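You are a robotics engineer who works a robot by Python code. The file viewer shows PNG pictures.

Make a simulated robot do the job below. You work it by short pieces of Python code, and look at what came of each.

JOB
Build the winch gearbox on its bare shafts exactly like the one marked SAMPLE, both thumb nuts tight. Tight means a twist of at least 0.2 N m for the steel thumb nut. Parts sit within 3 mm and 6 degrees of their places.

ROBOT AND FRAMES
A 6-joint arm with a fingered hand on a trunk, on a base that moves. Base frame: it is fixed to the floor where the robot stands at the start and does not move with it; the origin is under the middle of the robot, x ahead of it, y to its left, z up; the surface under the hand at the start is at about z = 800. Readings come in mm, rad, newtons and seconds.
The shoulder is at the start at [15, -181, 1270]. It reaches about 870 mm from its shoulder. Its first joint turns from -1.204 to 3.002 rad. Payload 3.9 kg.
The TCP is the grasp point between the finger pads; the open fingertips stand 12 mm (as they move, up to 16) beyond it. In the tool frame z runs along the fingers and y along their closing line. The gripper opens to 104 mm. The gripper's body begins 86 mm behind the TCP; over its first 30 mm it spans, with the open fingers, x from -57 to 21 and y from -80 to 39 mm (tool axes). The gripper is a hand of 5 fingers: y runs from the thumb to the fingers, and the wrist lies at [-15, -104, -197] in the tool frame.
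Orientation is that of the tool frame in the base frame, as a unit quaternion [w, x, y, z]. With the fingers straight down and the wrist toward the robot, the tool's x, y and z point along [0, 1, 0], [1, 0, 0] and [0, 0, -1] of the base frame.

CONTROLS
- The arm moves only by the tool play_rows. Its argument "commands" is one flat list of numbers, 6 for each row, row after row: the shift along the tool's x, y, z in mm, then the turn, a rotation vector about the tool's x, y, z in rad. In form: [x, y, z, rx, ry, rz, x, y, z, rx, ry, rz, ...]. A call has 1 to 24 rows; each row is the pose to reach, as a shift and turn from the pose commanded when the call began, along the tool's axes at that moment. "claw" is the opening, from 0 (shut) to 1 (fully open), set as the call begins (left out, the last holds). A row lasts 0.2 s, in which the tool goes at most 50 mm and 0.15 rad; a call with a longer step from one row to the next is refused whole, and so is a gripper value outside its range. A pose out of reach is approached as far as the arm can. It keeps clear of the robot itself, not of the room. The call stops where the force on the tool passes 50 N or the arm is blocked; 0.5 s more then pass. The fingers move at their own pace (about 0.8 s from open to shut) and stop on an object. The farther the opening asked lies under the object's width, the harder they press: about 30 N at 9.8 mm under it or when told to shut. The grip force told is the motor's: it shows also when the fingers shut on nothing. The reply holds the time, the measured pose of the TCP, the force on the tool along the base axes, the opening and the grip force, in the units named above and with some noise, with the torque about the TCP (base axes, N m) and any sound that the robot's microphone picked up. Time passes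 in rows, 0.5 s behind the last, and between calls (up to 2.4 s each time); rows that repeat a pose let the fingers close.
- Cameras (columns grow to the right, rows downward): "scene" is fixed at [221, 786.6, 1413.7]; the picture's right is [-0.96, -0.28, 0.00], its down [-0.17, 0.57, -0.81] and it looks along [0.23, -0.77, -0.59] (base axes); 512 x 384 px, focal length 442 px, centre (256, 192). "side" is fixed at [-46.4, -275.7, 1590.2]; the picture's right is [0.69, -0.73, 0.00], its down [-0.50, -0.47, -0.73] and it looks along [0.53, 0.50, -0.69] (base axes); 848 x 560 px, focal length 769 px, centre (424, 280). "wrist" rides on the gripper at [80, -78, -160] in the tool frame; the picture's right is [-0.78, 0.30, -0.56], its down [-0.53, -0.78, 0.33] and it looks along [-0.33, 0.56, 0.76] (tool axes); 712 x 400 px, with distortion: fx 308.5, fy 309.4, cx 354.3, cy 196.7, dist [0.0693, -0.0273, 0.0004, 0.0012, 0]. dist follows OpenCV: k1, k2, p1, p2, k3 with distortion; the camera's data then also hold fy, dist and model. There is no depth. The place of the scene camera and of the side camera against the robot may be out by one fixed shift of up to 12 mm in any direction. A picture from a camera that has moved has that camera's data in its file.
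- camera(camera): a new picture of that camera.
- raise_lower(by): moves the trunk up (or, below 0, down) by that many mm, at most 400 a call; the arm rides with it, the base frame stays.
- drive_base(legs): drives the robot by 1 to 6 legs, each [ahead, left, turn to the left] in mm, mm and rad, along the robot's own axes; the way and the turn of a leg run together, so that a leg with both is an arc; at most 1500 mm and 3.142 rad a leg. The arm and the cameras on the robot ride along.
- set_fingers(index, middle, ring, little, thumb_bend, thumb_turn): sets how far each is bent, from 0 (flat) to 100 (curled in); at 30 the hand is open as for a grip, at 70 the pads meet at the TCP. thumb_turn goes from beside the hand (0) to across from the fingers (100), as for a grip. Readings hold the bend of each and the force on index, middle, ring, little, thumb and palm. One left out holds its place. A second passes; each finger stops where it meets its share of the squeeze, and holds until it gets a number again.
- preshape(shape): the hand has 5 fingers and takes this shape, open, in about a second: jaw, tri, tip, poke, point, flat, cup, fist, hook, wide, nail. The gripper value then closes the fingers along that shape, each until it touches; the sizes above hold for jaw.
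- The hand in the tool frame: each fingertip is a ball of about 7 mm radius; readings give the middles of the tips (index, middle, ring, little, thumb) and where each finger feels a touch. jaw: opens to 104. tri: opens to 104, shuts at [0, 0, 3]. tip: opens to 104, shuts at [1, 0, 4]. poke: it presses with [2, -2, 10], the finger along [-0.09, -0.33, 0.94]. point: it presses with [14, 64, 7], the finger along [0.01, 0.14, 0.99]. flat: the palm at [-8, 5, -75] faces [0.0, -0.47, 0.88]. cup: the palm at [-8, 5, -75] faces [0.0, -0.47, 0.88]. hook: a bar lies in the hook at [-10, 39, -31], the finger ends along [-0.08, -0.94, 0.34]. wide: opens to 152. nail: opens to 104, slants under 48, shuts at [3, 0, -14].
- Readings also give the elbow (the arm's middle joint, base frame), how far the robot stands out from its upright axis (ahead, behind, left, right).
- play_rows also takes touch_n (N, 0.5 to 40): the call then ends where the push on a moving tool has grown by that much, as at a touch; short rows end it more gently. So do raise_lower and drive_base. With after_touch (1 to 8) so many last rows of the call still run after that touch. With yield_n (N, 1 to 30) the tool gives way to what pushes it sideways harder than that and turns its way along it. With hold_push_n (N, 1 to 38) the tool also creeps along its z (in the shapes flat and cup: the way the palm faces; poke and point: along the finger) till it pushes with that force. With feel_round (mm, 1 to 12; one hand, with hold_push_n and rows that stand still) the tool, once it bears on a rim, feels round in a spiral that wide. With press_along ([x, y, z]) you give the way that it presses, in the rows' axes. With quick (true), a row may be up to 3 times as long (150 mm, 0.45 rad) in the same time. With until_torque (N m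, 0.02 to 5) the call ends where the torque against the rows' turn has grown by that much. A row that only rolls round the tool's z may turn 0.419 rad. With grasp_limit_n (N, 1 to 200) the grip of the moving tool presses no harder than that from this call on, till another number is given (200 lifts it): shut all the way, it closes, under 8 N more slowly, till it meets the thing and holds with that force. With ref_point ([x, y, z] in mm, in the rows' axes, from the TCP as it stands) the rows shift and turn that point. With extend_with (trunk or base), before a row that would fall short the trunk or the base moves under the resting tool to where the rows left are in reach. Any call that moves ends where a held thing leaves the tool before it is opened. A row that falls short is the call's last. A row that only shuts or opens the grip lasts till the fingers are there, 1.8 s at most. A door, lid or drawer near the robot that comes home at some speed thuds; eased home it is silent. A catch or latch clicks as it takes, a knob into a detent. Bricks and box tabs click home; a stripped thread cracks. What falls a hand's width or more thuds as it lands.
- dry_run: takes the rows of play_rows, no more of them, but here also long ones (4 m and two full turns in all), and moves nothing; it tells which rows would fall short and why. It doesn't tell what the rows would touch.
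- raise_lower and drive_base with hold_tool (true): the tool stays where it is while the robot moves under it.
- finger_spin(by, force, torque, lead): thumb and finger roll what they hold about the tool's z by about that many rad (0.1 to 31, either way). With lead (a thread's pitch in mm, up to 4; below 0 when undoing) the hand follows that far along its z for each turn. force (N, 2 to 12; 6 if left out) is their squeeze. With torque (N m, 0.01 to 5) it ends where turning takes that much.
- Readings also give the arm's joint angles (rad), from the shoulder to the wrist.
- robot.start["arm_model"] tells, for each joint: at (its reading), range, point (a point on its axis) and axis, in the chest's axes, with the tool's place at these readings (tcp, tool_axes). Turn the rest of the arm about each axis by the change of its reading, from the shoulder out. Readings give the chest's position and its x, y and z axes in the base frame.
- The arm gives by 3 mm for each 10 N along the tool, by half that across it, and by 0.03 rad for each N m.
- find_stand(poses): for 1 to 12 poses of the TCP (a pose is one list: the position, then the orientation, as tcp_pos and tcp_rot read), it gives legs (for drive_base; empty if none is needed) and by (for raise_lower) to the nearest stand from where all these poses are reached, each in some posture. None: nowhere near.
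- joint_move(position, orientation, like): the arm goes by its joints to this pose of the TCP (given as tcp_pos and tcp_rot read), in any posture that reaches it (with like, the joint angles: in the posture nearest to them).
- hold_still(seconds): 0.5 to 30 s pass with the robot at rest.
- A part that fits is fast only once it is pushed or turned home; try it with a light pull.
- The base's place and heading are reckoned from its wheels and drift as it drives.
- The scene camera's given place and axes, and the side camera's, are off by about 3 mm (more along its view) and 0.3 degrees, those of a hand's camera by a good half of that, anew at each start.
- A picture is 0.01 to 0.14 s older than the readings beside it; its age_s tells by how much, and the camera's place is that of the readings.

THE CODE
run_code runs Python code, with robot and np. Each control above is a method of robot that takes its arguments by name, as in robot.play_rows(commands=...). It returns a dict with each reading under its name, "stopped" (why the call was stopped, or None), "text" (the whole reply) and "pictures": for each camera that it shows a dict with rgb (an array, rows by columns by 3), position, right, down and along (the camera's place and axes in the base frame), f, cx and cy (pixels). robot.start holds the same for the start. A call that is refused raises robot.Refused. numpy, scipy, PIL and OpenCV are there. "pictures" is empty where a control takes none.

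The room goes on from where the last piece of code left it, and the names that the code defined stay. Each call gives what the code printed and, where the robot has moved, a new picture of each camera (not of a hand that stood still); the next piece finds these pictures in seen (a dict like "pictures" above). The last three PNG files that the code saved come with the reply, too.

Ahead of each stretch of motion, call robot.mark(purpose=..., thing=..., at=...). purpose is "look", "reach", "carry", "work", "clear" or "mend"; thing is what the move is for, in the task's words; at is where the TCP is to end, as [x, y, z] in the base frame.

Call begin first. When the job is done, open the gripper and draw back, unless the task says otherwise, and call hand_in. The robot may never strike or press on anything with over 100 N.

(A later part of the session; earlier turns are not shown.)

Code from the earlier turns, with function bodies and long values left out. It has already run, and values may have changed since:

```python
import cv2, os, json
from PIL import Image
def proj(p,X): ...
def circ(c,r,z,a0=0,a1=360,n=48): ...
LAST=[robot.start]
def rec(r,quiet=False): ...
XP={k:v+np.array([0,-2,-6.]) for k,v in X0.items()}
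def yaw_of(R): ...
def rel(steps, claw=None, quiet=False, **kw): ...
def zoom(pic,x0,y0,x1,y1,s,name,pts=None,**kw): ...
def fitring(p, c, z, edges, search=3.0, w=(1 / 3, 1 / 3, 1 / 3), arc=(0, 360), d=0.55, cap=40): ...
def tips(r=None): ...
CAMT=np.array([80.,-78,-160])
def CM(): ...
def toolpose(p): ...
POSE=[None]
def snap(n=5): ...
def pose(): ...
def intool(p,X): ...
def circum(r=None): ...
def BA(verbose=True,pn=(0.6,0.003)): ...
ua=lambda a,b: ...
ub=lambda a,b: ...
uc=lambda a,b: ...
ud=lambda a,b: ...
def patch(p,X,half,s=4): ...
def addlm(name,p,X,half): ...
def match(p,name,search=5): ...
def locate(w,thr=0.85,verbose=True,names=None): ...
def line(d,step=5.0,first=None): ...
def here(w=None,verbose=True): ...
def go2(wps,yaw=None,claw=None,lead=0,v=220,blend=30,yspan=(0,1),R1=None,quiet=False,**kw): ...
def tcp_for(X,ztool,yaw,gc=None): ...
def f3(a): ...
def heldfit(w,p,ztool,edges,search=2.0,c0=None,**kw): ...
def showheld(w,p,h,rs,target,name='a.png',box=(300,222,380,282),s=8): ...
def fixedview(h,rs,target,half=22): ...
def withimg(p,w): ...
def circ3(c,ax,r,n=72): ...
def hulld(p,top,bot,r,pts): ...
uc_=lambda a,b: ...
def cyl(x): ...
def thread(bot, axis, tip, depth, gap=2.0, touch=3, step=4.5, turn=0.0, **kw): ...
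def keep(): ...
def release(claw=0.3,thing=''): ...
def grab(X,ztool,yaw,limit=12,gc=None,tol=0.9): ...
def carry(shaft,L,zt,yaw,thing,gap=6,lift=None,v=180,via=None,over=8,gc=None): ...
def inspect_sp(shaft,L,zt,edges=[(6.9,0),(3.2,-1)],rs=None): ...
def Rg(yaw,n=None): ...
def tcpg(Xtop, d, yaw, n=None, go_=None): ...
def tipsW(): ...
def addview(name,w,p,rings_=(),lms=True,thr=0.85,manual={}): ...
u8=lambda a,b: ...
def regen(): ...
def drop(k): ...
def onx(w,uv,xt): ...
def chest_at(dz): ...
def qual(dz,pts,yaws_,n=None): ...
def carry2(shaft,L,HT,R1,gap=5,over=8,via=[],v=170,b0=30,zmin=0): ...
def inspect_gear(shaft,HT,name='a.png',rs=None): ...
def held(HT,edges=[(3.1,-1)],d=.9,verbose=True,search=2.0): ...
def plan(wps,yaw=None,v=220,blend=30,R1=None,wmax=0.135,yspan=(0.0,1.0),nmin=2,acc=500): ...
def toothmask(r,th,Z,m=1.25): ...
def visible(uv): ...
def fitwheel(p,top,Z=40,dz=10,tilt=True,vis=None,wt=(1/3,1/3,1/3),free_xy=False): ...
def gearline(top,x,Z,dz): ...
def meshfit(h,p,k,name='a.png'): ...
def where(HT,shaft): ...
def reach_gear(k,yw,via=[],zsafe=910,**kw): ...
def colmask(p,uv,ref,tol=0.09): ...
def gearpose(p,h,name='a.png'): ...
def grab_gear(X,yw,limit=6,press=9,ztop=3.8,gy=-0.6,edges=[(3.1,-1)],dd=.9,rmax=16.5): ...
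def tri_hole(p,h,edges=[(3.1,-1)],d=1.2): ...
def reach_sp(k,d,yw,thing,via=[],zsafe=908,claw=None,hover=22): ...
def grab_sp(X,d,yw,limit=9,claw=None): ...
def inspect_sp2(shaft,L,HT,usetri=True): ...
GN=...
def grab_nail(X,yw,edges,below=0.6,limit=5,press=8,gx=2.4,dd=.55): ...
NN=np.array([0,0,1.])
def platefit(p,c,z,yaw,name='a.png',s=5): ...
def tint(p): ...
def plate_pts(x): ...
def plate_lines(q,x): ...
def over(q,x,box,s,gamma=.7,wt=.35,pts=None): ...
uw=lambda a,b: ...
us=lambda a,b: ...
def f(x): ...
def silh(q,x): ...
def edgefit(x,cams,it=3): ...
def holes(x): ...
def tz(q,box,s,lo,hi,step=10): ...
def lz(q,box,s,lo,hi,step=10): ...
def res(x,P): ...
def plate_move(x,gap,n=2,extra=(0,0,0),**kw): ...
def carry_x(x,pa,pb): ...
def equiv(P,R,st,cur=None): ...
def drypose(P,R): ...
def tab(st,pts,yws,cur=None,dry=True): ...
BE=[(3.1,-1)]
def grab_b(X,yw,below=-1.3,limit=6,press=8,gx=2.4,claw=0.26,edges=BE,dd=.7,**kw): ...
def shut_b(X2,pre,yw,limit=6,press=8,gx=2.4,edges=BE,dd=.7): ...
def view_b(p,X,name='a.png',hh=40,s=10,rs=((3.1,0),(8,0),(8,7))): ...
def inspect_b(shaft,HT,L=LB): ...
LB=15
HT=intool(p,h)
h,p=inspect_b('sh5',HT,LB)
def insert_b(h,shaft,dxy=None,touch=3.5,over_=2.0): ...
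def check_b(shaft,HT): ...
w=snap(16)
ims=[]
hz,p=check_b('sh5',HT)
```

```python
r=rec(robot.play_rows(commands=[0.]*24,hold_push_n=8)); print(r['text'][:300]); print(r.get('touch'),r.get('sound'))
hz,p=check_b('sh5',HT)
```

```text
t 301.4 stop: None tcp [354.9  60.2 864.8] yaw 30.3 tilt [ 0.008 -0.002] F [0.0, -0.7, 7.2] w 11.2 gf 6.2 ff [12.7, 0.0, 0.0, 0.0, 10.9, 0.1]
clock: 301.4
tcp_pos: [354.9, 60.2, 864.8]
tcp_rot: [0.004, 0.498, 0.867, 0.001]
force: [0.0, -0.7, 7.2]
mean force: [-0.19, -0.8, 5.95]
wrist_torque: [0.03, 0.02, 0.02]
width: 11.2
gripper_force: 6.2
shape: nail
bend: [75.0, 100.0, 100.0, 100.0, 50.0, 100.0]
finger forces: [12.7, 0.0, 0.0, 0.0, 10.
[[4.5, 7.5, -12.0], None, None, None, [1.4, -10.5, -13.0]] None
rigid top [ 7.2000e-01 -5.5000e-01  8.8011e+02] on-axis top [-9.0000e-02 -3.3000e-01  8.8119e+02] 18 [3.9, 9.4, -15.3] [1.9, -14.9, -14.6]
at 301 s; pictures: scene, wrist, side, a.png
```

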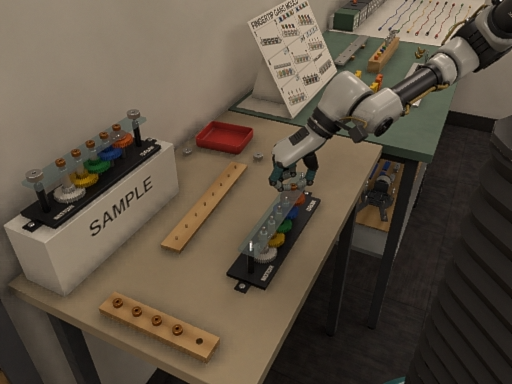

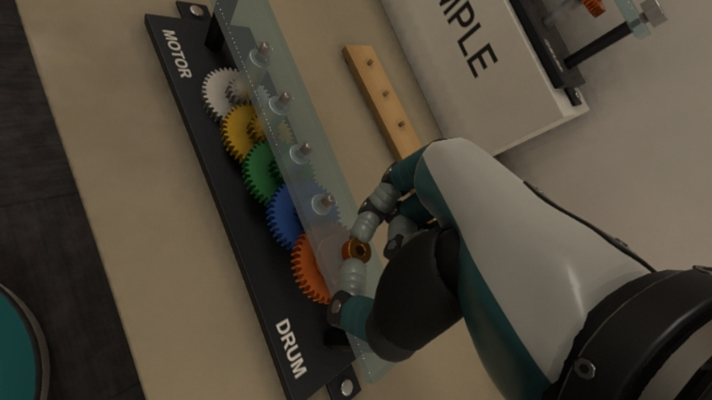

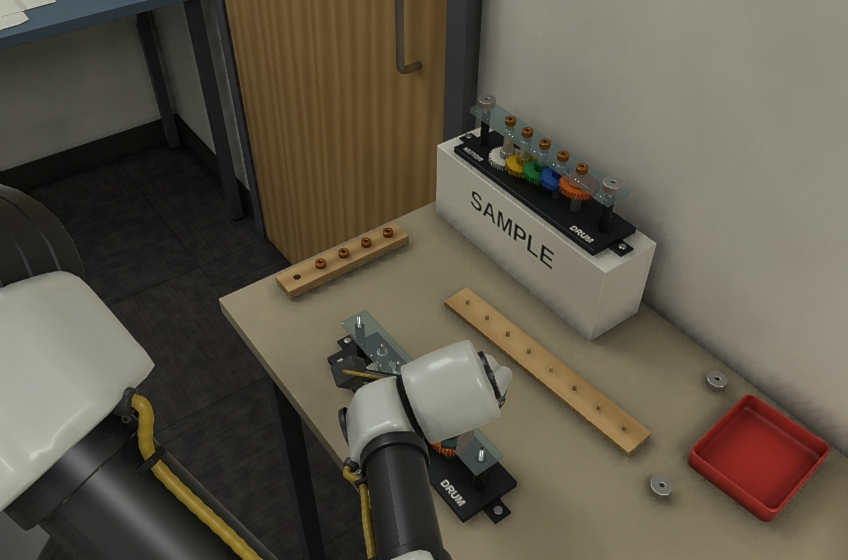

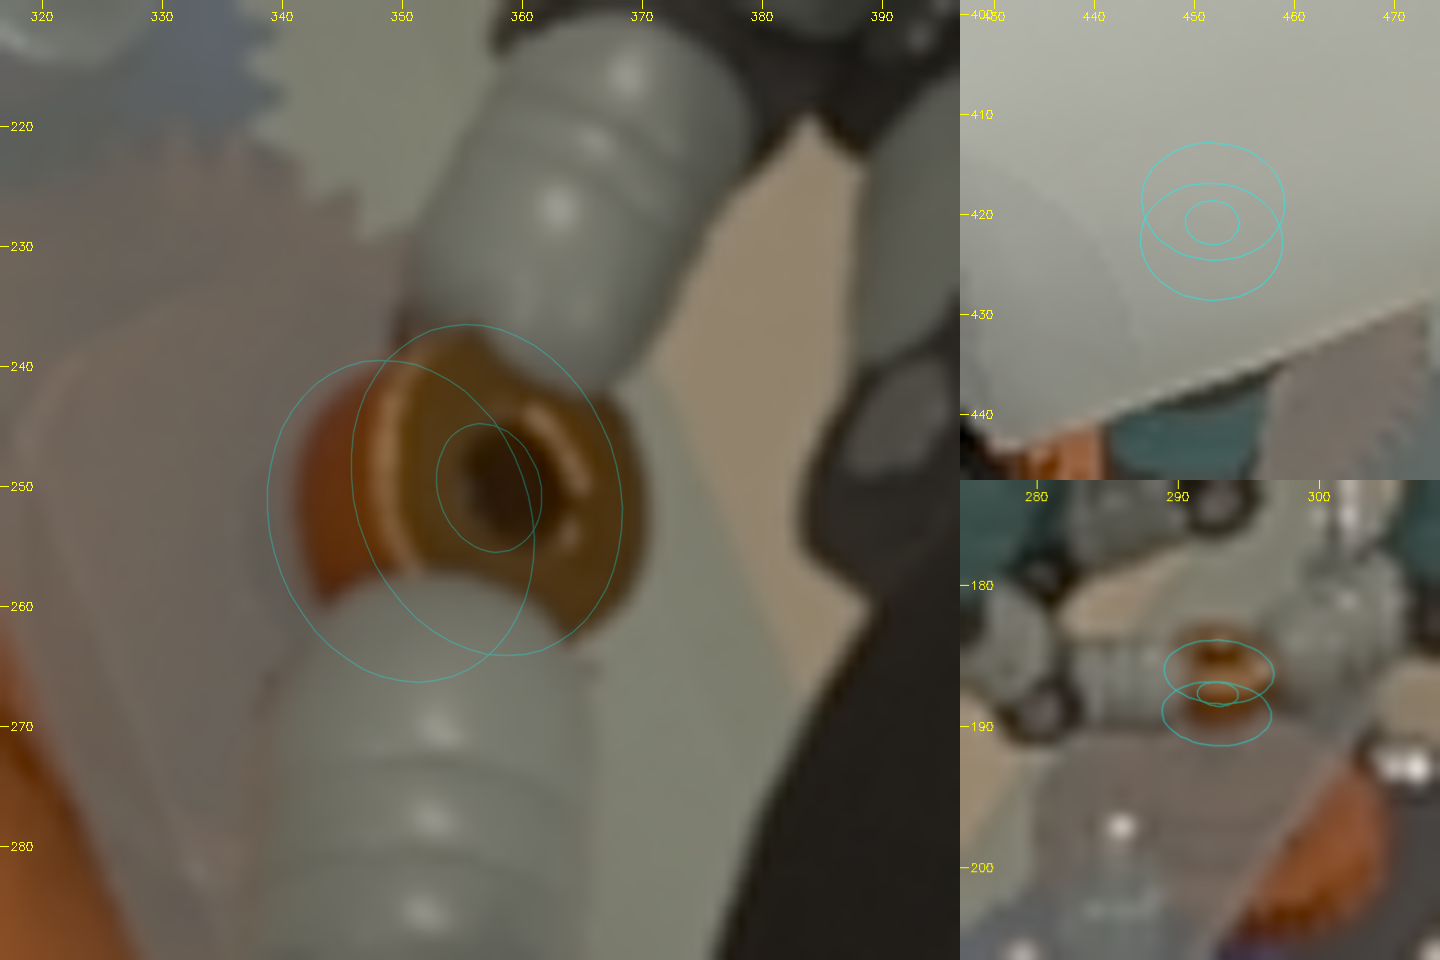

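```python
robot.mark(purpose='clear',thing='bushing',at=f3(pose()[0]+[0,0,40]))
rel([[0,0,2.5],[0,0,3.5]],claw=0.24); print(LAST[0].get('sound'),LAST[0].get('touch'))
hz,p=check_b('sh5',HT+[0,0,1.5])
```

```text
t 302.3 stop: None tcp [353.7  57.8 864.8] yaw 30.3 tilt [ 0.001 -0.005] F [-1.5, 0.0, 0.6] w 28.8 gf 0.6 ff [0.8, 0.0, 0.1, 0.0, 0.6, 0.0]
None [[6.2, 14.1, -6.7], None, None, None, [1.8, -24.1, -7.2]]
rigid top [ 4.2000e-01 -8.2000e-01  8.7888e+02] on-axis top [-1.800e-01 -6.600e-01  8.797e+02] 17 [2.7, 19.4, -14.3] [1.2, -22.4, -15.0]
at 302 s; pictures: scene, wrist, side, a.png
```

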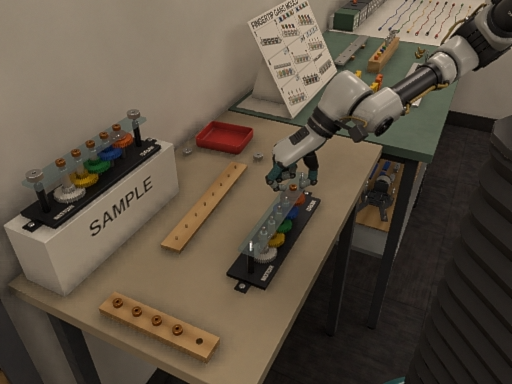

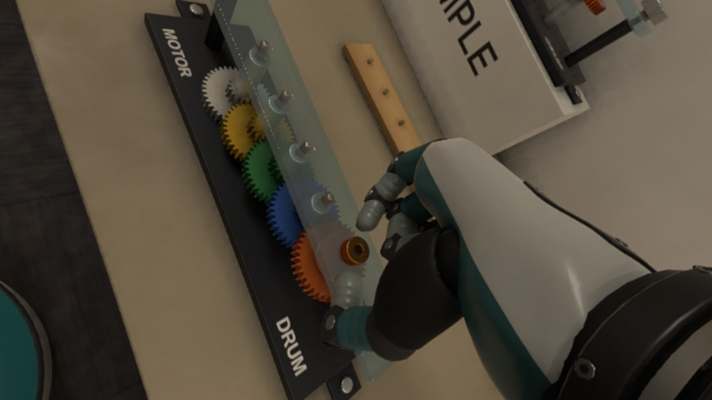

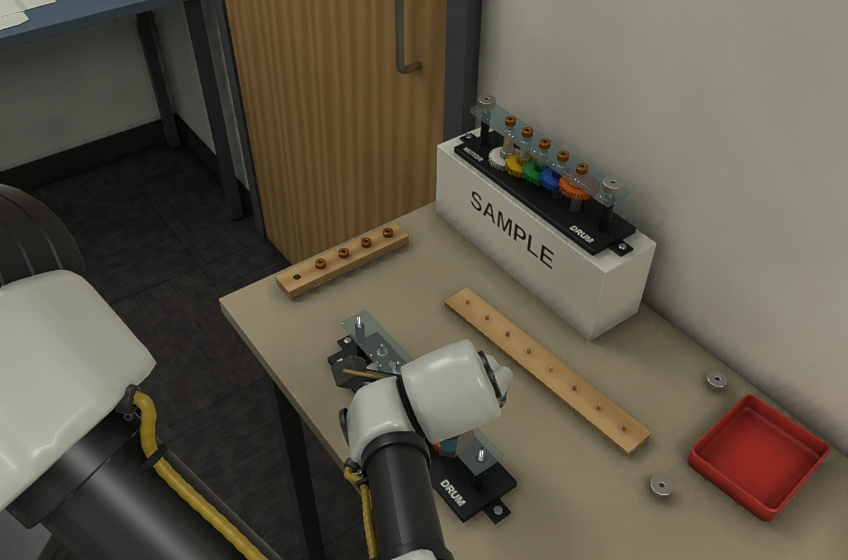

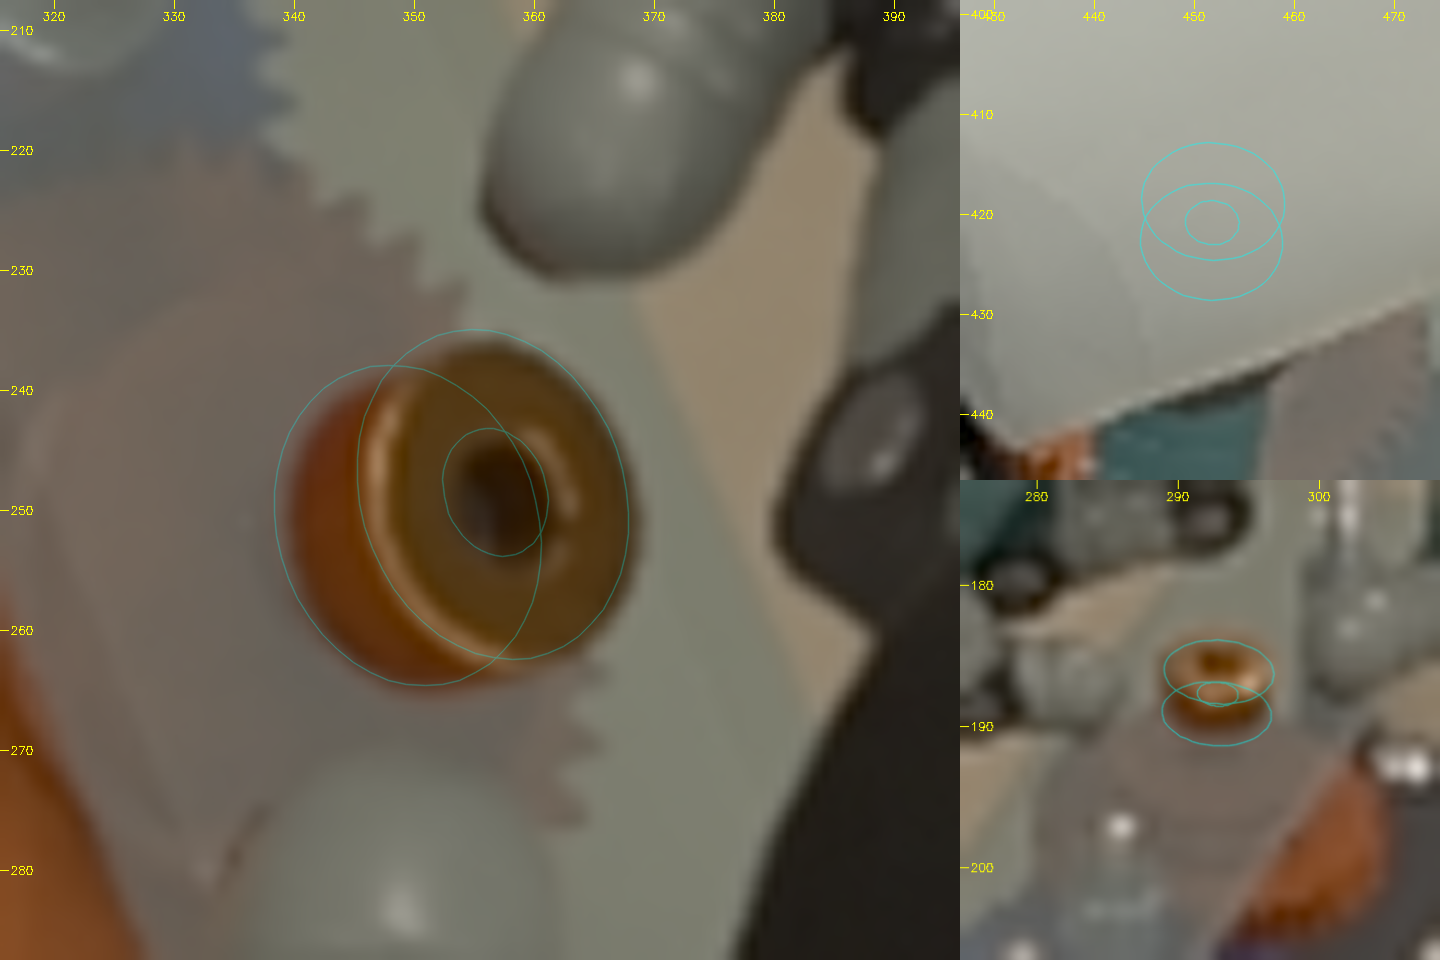

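```python
def reach_b(name,yw,zt=897,hov=14,v=260,yspan=(0.14,0.76),bias=(0,0,0),via=None):
    a0=pose()[0]; X=XP[name]; t=tcpg(X,-hov,yw,NN,GN)+np.array(bias)
    robot.mark(purpose='reach',thing='bushing',at=f3(t))
    u=(t-a0)[:2]; u=u/np.linalg.norm(u); mid=[t[0]-u[0]*70,t[1]-u[1]*70,zt]
    go2([[a0[0],a0[1],zt],mid,t+[0,0,25],t],R1=Rg(yw,NN),v=v,blend=[18,40,15],yspan=yspan)
    drop(name); w=snap(8); p=here(w,verbose=False); X2,sc=fitring(p,X,X[2],BE,d=.7,search=6); print(name,np.round(X2-X,2),round(sc),'in tool',np.round(intool(p,X2),2))
    view_b(p,X2,'a.png'); return X2,p
yw=52; X,p=reach_b('b2',yw)
```

```text
t 305.9 stop: None tcp [462.6 412.2 825.6] yaw 51.8 tilt [-0.001 -0.004] F [0.7, -0.1, 1.1] w 26.2 gf 0.1 ff [0.0, 0.0, 0.0, 0.0, 0.0, 0.0]
few landmarks []
b2 [-1.9  -0.55  0.  ] 24 in tool [ 2.98 -2.81  0.17]
at 306 s; pictures: scene, wrist, side, a.png
```

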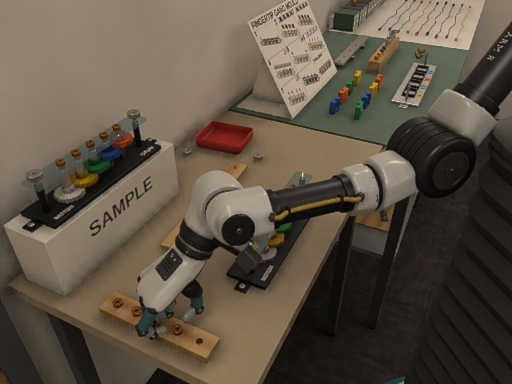

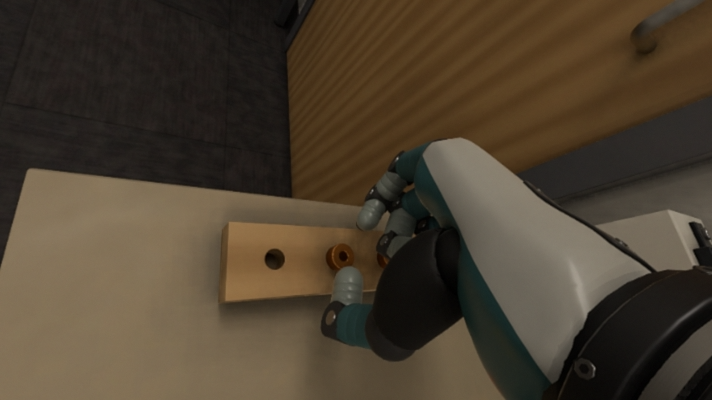

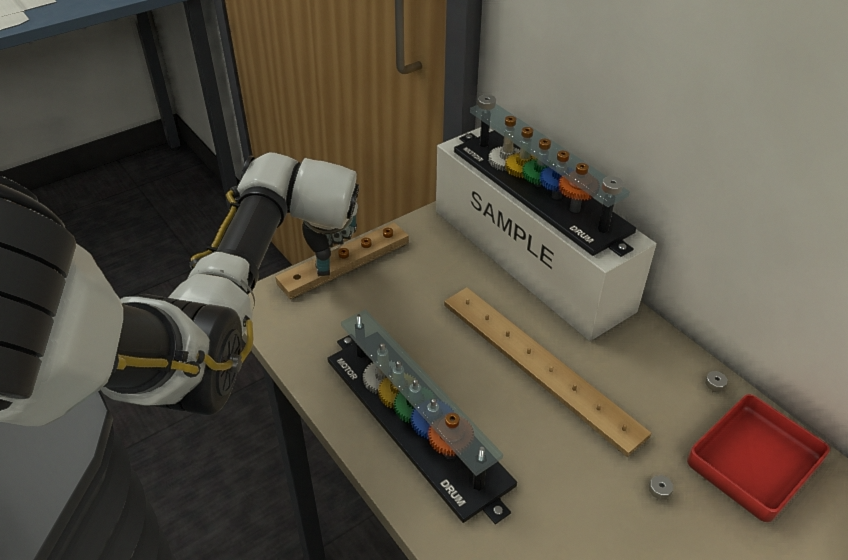

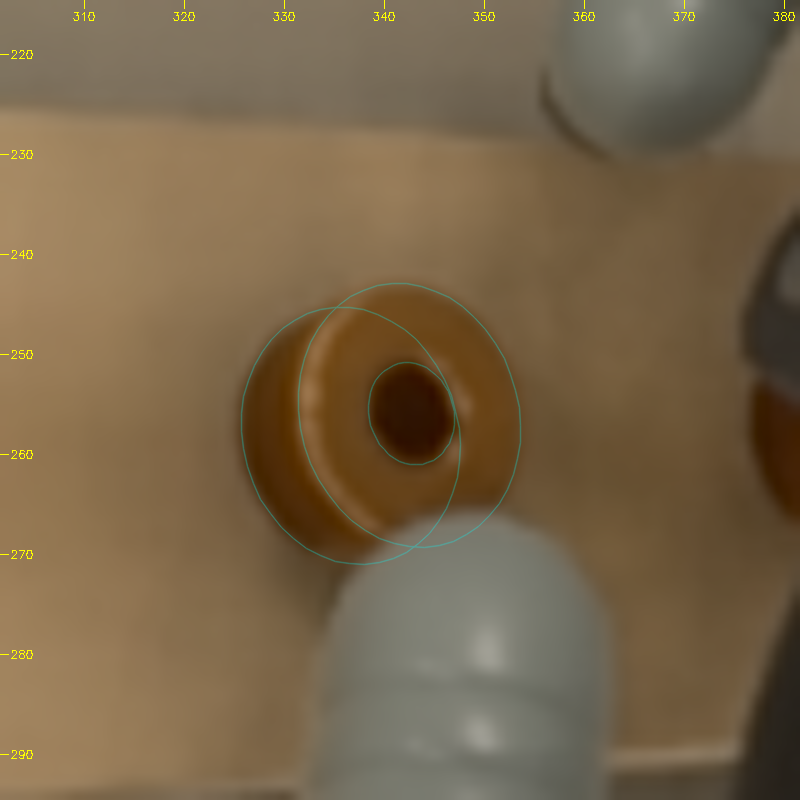

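```python
pre,w,p,X2=grab_b(X,yw,claw=0.24,gx=2.8)
HT,w,p,X2=shut_b(X2,pre,yw,gx=2.8)
view_b(p,X2,'a.png');
```

```text
touched [[6.4, 14.9, -7.5], None, None, None, None] 24.5
few landmarks []
before closing [  2.48  -0.99 -13.86] 22 [[ 12.2  15.4   0.1]
 [-10.9 -14.6   0.6]] [0.1, 0.3, 0.8]
t 309.0 stop: None tcp [461.3 410.5 810.9] yaw 52.3 tilt [-0.008  0.007] F [0.9, 0.8, 1.7] w 11.8 gf 6.3 ff [5.3, 0.1, 0.0, 0.1, 3.5, 0.0]
[[3.4, 9.3, -11.2], None, None, None, [2.3, -8.4, -15.1]]
few landmarks []
seated [  3.61  -1.08 -14.99] [-0.6 -0.5] [3.7, 12.2, -14.3] [3.5, -13.7, -14.6] [14.0, 0.0, 0.1, 0.0, 9.4, 0.0] [[3.3, 10.4, -8.6], None, None, None, [2.7, -8.8, -13.0]] 11.0
at 310 s; pictures: scene, wrist, side, a.png
```

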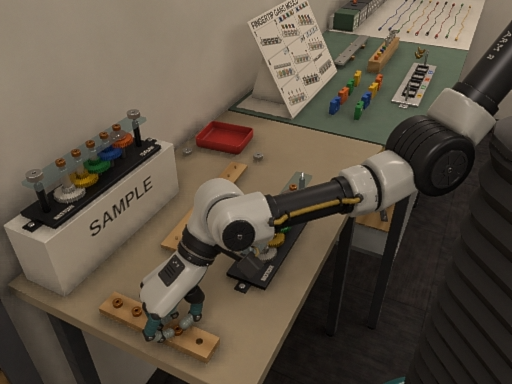

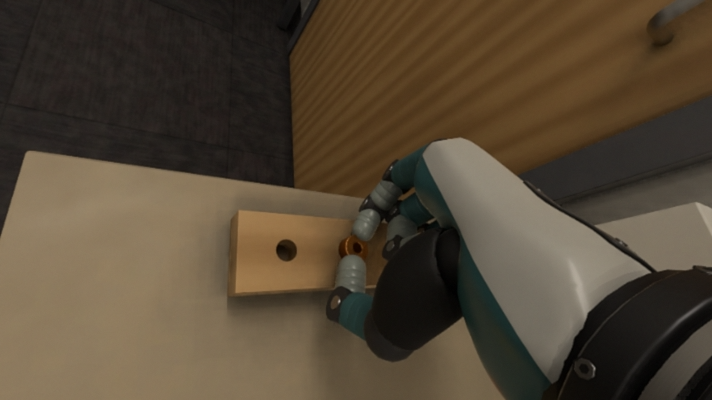

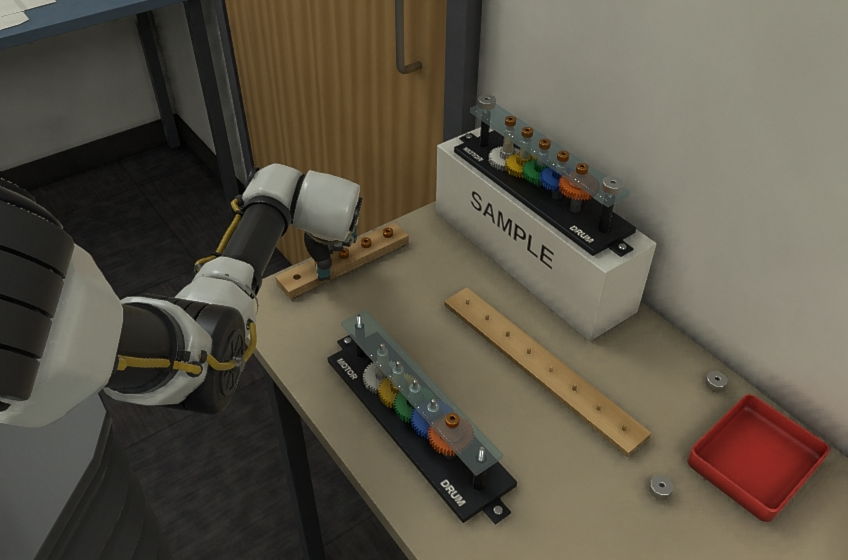

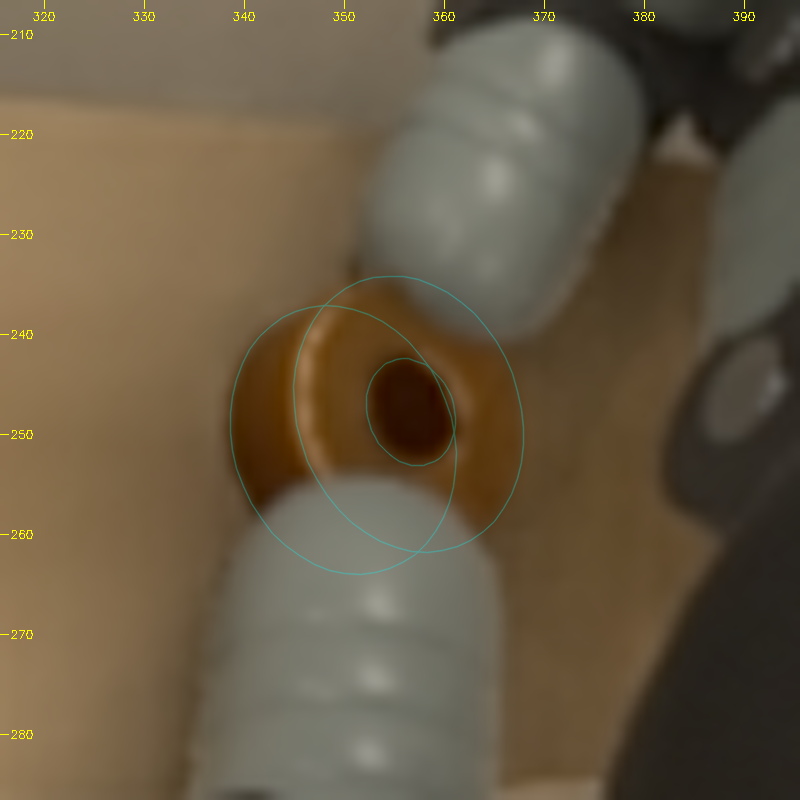

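```python
def ztool(HT,z): return CAMT+(HT-CAMT)*(z-CAMT[2])/(HT[2]-CAMT[2])
def carry_b(shaft,HT,yw,bias=(0,0,0),gap=4,zz=900,v=220):
    s=XP[shaft]; R1=Rg(yw,NN); a0=pose()[0]; t=s+[0,0,LB+gap]-R1@HT+np.array(bias)
    robot.mark(purpose='carry',thing='bushing',at=f3(s+[0,0,3.5]-R1@HT))
    return go2([[a0[0],a0[1],zz],[t[0],t[1],zz],t],R1=R1,v=v,blend=[40,10],yspan=(0.14,0.9))
HT=ztool(HT,-14.0); print(HT)
carry_b('sh4',HT,30,bias=(-0.5,2.5,0))
h,p=inspect_b('sh4',HT,LB)
```

```text
[  3.09037998  -0.55736587 -14.        ]
t 314.1 stop: None tcp [357.8  94.2 883.4] yaw 29.8 tilt [ 0.    -0.007] F [0.1, 0.6, -0.7] w 10.2 gf 5.6 ff [5.1, 0.0, 0.1, 0.0, 5.1, 0.1]
locate 7 rms 0.30 [] [0.1 1.4 1.1 2.2 2.1 0.7]
in tool [  3.14  -1.05 -14.  ] 19 to go [ 2.32 -2.17 -5.93] tilt [ 0.002 -0.005] [3.0, 12.3, -14.1] [3.5, -13.7, -14.6]
at 314 s; pictures: scene, wrist, side, a.png
```

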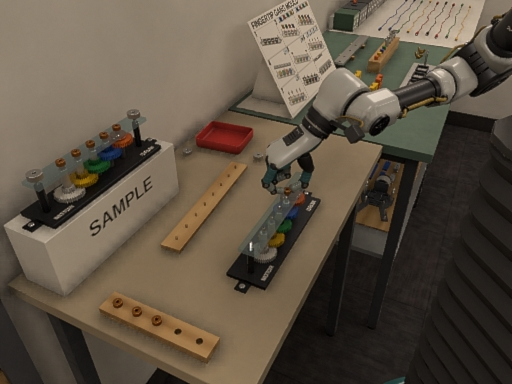

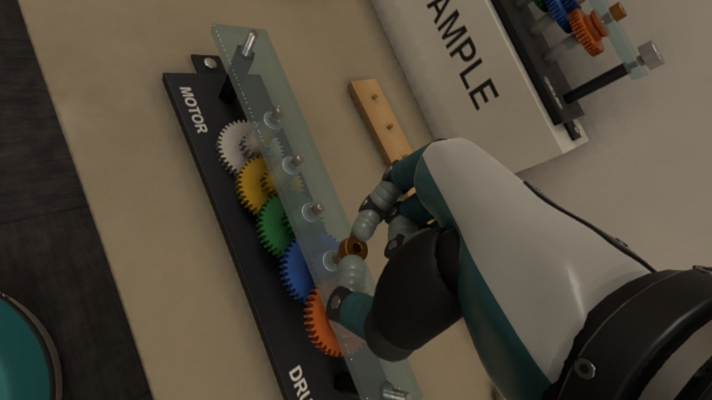

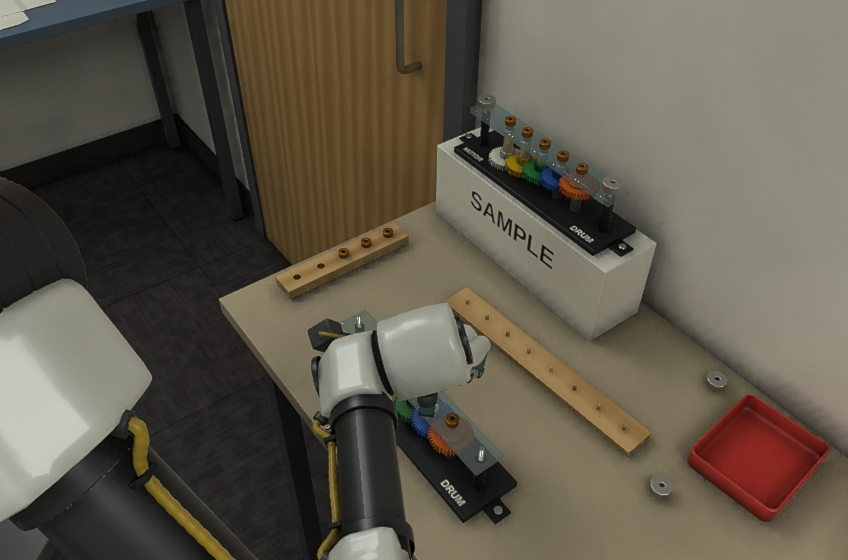

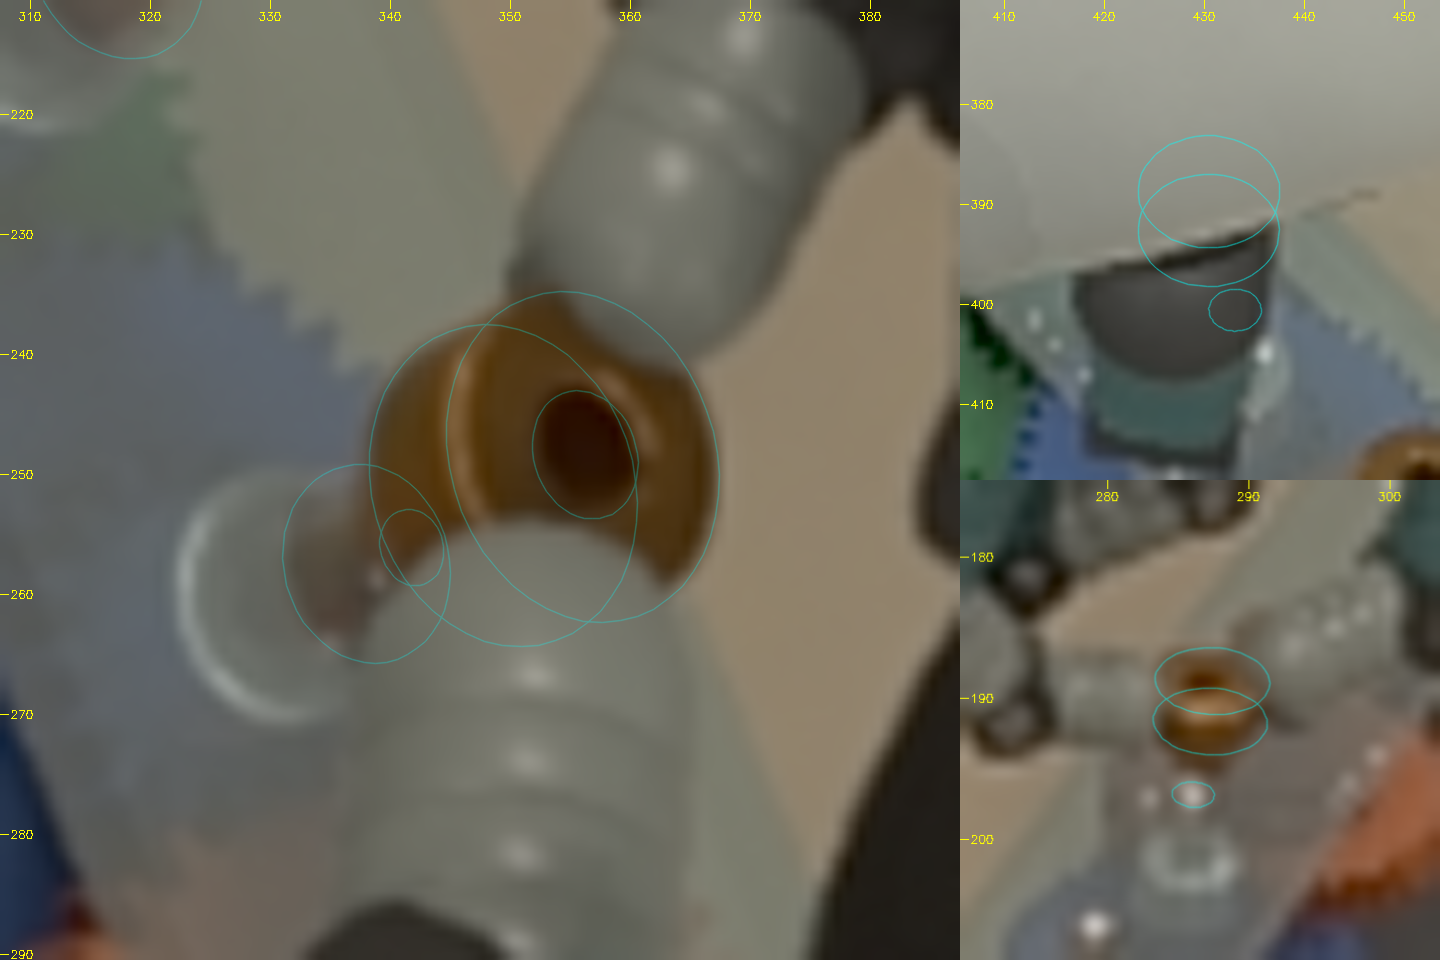

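```python
BIAS=np.array([-0.8,-0.3])
def centre_b(h,shaft,gap=2.0):
    d=XP[shaft]+[0,0,LB+gap]-h; d[:2]+=BIAS; rel([d*[.6,.6,.4],d],quiet=True)
HT=intool(p,h); centre_b(h,'sh4'); h,p=inspect_b('sh4',HT,LB)
e=(XP['sh4']-h)[:2]+BIAS; print(e)
if np.linalg.norm(e)<1.5:
    insert_b(h,'sh4',e*0.8,touch=4,over_=1.0); hz,p=check_b('sh4',HT)
```

```text
locate 7 rms 0.25 [] [0.1 0.9 0.5 3.8 1.7 1.1]
in tool [  3.12  -1.   -14.  ] 20 to go [ 0.91  0.82 -1.59] tilt [ 0.002 -0.003] [3.0, 12.3, -14.1] [3.5, -13.7, -14.6]
[0.11005641 0.51537239]
t 317.1 stop: stopped in row 7: the force on the tool changed by as much as was asked; the commanded pose now lies on the row's line, as far along as the tool got tcp [360.4  92.3 866.9] yaw 29.8 tilt [ 0.001 -0.005] F [0.5, 1.3, 1.5] w 10.7 gf 5.8 ff [7.0, 0.0, 0.1, 0.1, 5.6, 0.0]
None [[2.2, 7.5, -11.1], None, None, None, [1.5, -8.1, -14.2]]
rigid top [-7.5000e-01 -6.8000e-01  8.8036e+02] on-axis top [-2.2000e-01 -8.2000e-01  8.7964e+02] 15 [3.0, 12.3, -14.1] [2.5, -13.4, -16.2]
at 317 s; pictures: scene, wrist, side, a.png
```

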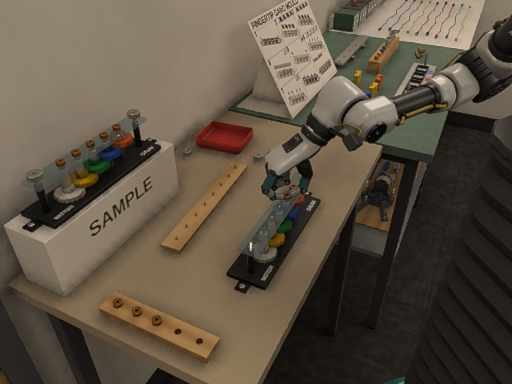

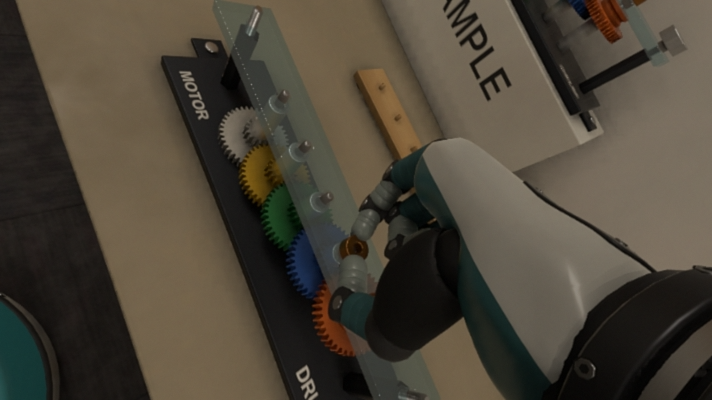

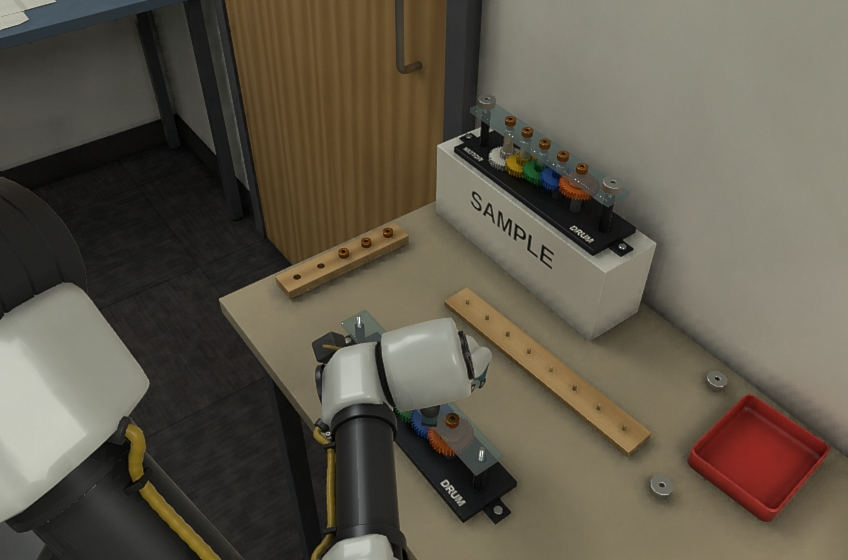

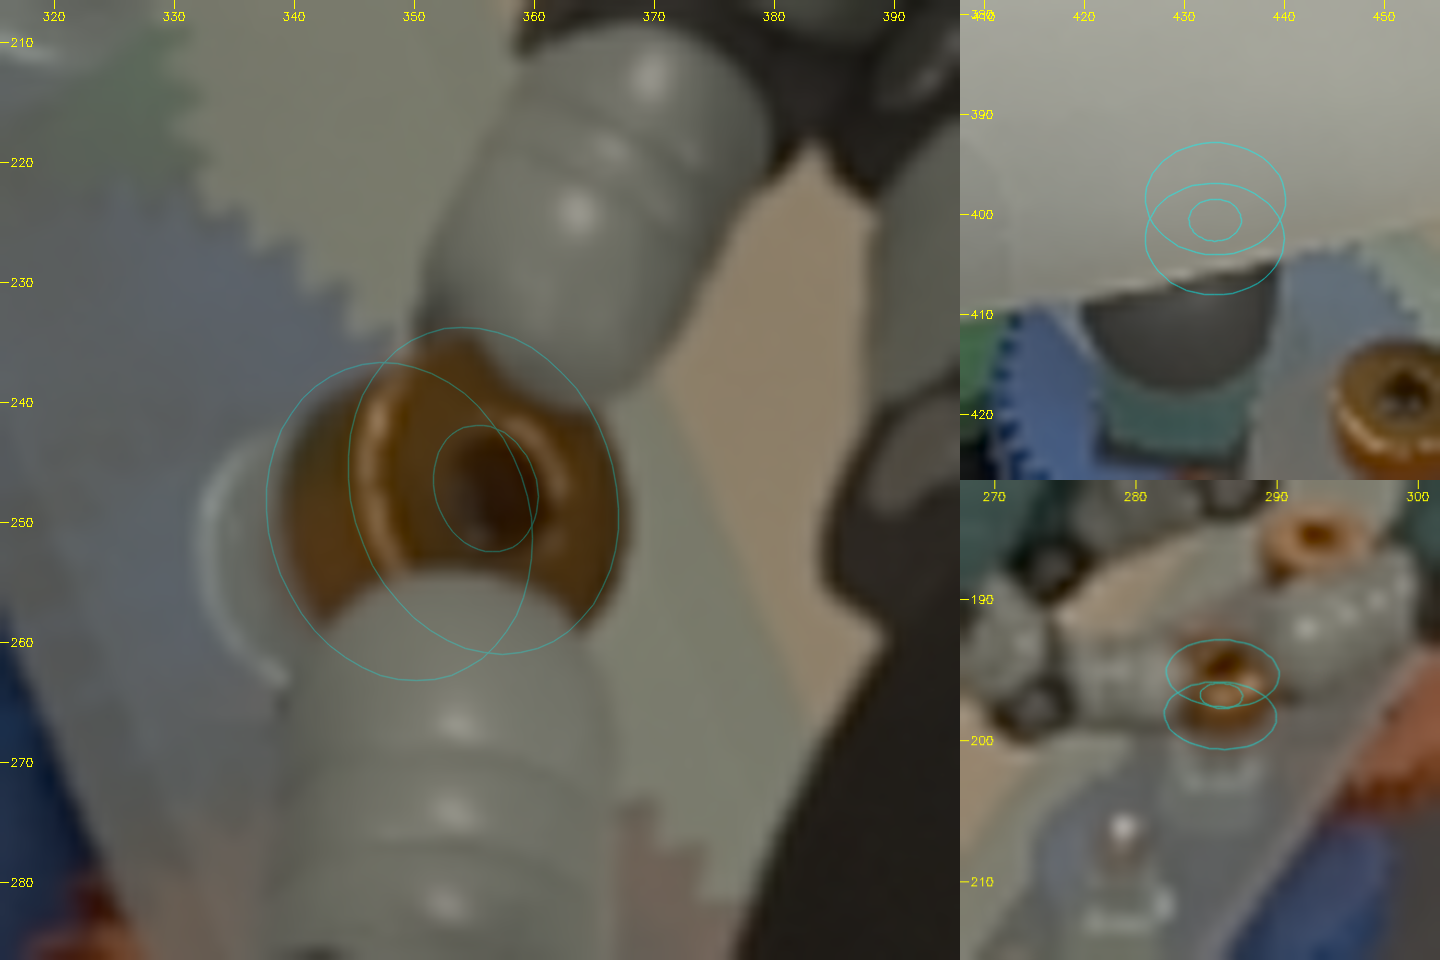

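```python
def let_b():
    robot.mark(purpose='clear',thing='bushing',at=f3(pose()[0]+[0,0,35]))
    ok=POSE[0][0]==LAST[0]['clock']; rec(robot.play_rows(commands=[0.]*6,claw=0.24),True)
    if ok: keep()
    print(LAST[0]['width'],LAST[0]['finger forces'],LAST[0].get('sound'))
let_b()
yw=45; X,p=reach_b('b3',yw)
```

```text
28.9 [0.3, 0.0, 0.0, 0.0, 0.1, 0.0] None
t 322.4 stop: None tcp [500.7 404.6 821.5] yaw 45.0 tilt [-0.004 -0.009] F [-1.1, 0.2, -0.2] w 25.3 gf 0.0 ff [0.0, 0.1, 0.0, 0.1, 0.1, 0.1]
few landmarks []
b3 [-0.6  0.4  0. ] 23 in tool [ 3.33 -2.55 -3.67]
at 322 s; pictures: scene, wrist, side, a.png
```

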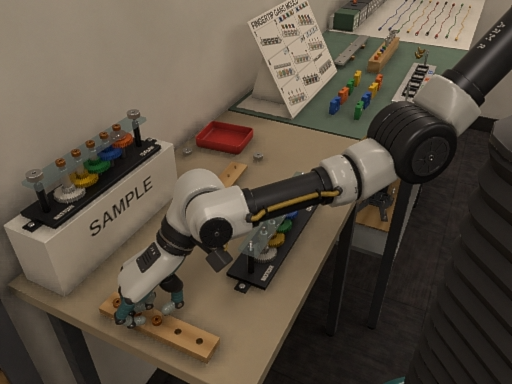

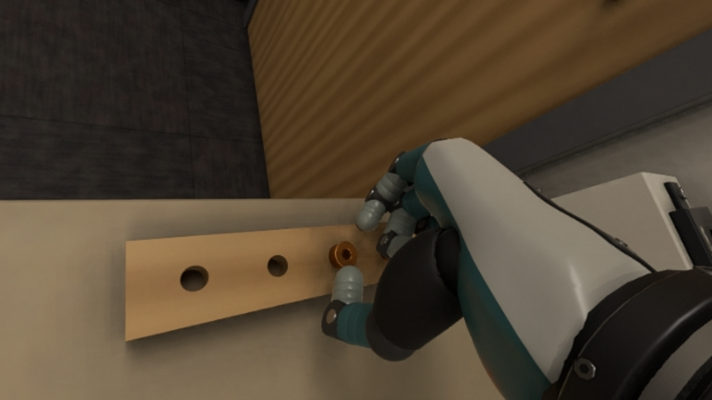

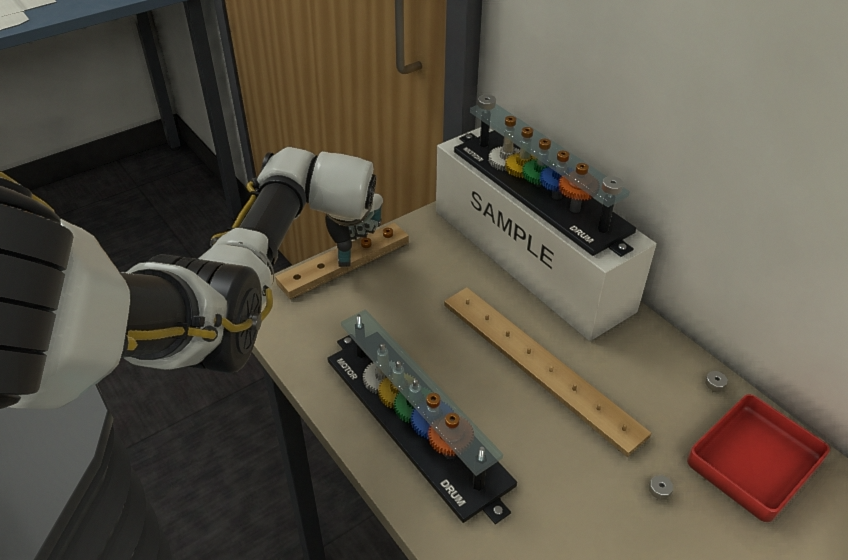

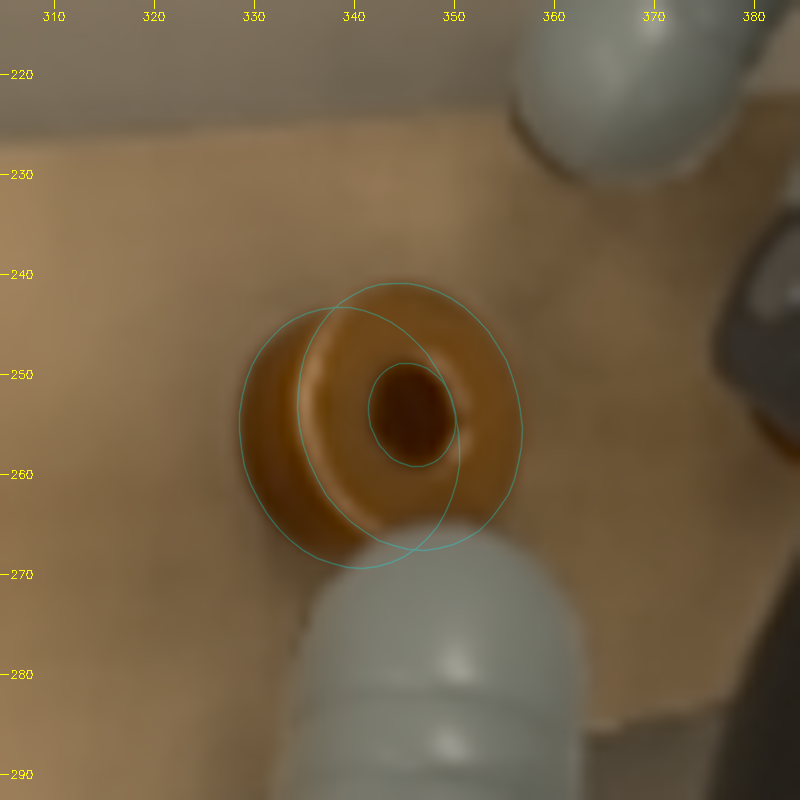

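```python
print(drypose(tcpg(X,5,yw,NN,GN),Rg(yw,NN)).split('\n')[0])
pre,w,p,X2=grab_b(X,yw,claw=0.24,gx=2.8)
HT,w,p,X2=shut_b(X2,pre,yw,gx=2.8)
view_b(p,X2,'a.png');
```

```text
every row is in reach
touched [[6.0, 14.7, -6.9], None, None, None, None] 24.4
few landmarks []
before closing [  2.68  -0.8  -13.28] 22 [[ 14.6  14.3   1.3]
 [-13.3 -14.7   1.9]] [0.7, -0.8, 2.2]
t 326.5 stop: None tcp [499.7 401.7 811.9] yaw 44.9 tilt [-0.    -0.006] F [0.1, 0.1, 2.6] w 10.8 gf 6.4 ff [7.1, 0.1, 0.1, 0.1, 5.3, 0.0]
[[3.4, 7.6, -11.2], None, None, None, [2.8, -8.0, -14.9]]
few landmarks []
seated [  3.81  -1.55 -15.23] [-1.2 -0.5] [3.2, 10.7, -14.0] [3.5, -13.9, -14.8] [13.9, 0.1, 0.1, 0.0, 9.7, 0.1] [[4.6, 9.0, -8.5], None, None, None, [2.7, -9.0, -13.3]] 11.0
at 328 s; pictures: scene, wrist, side, a.png
```

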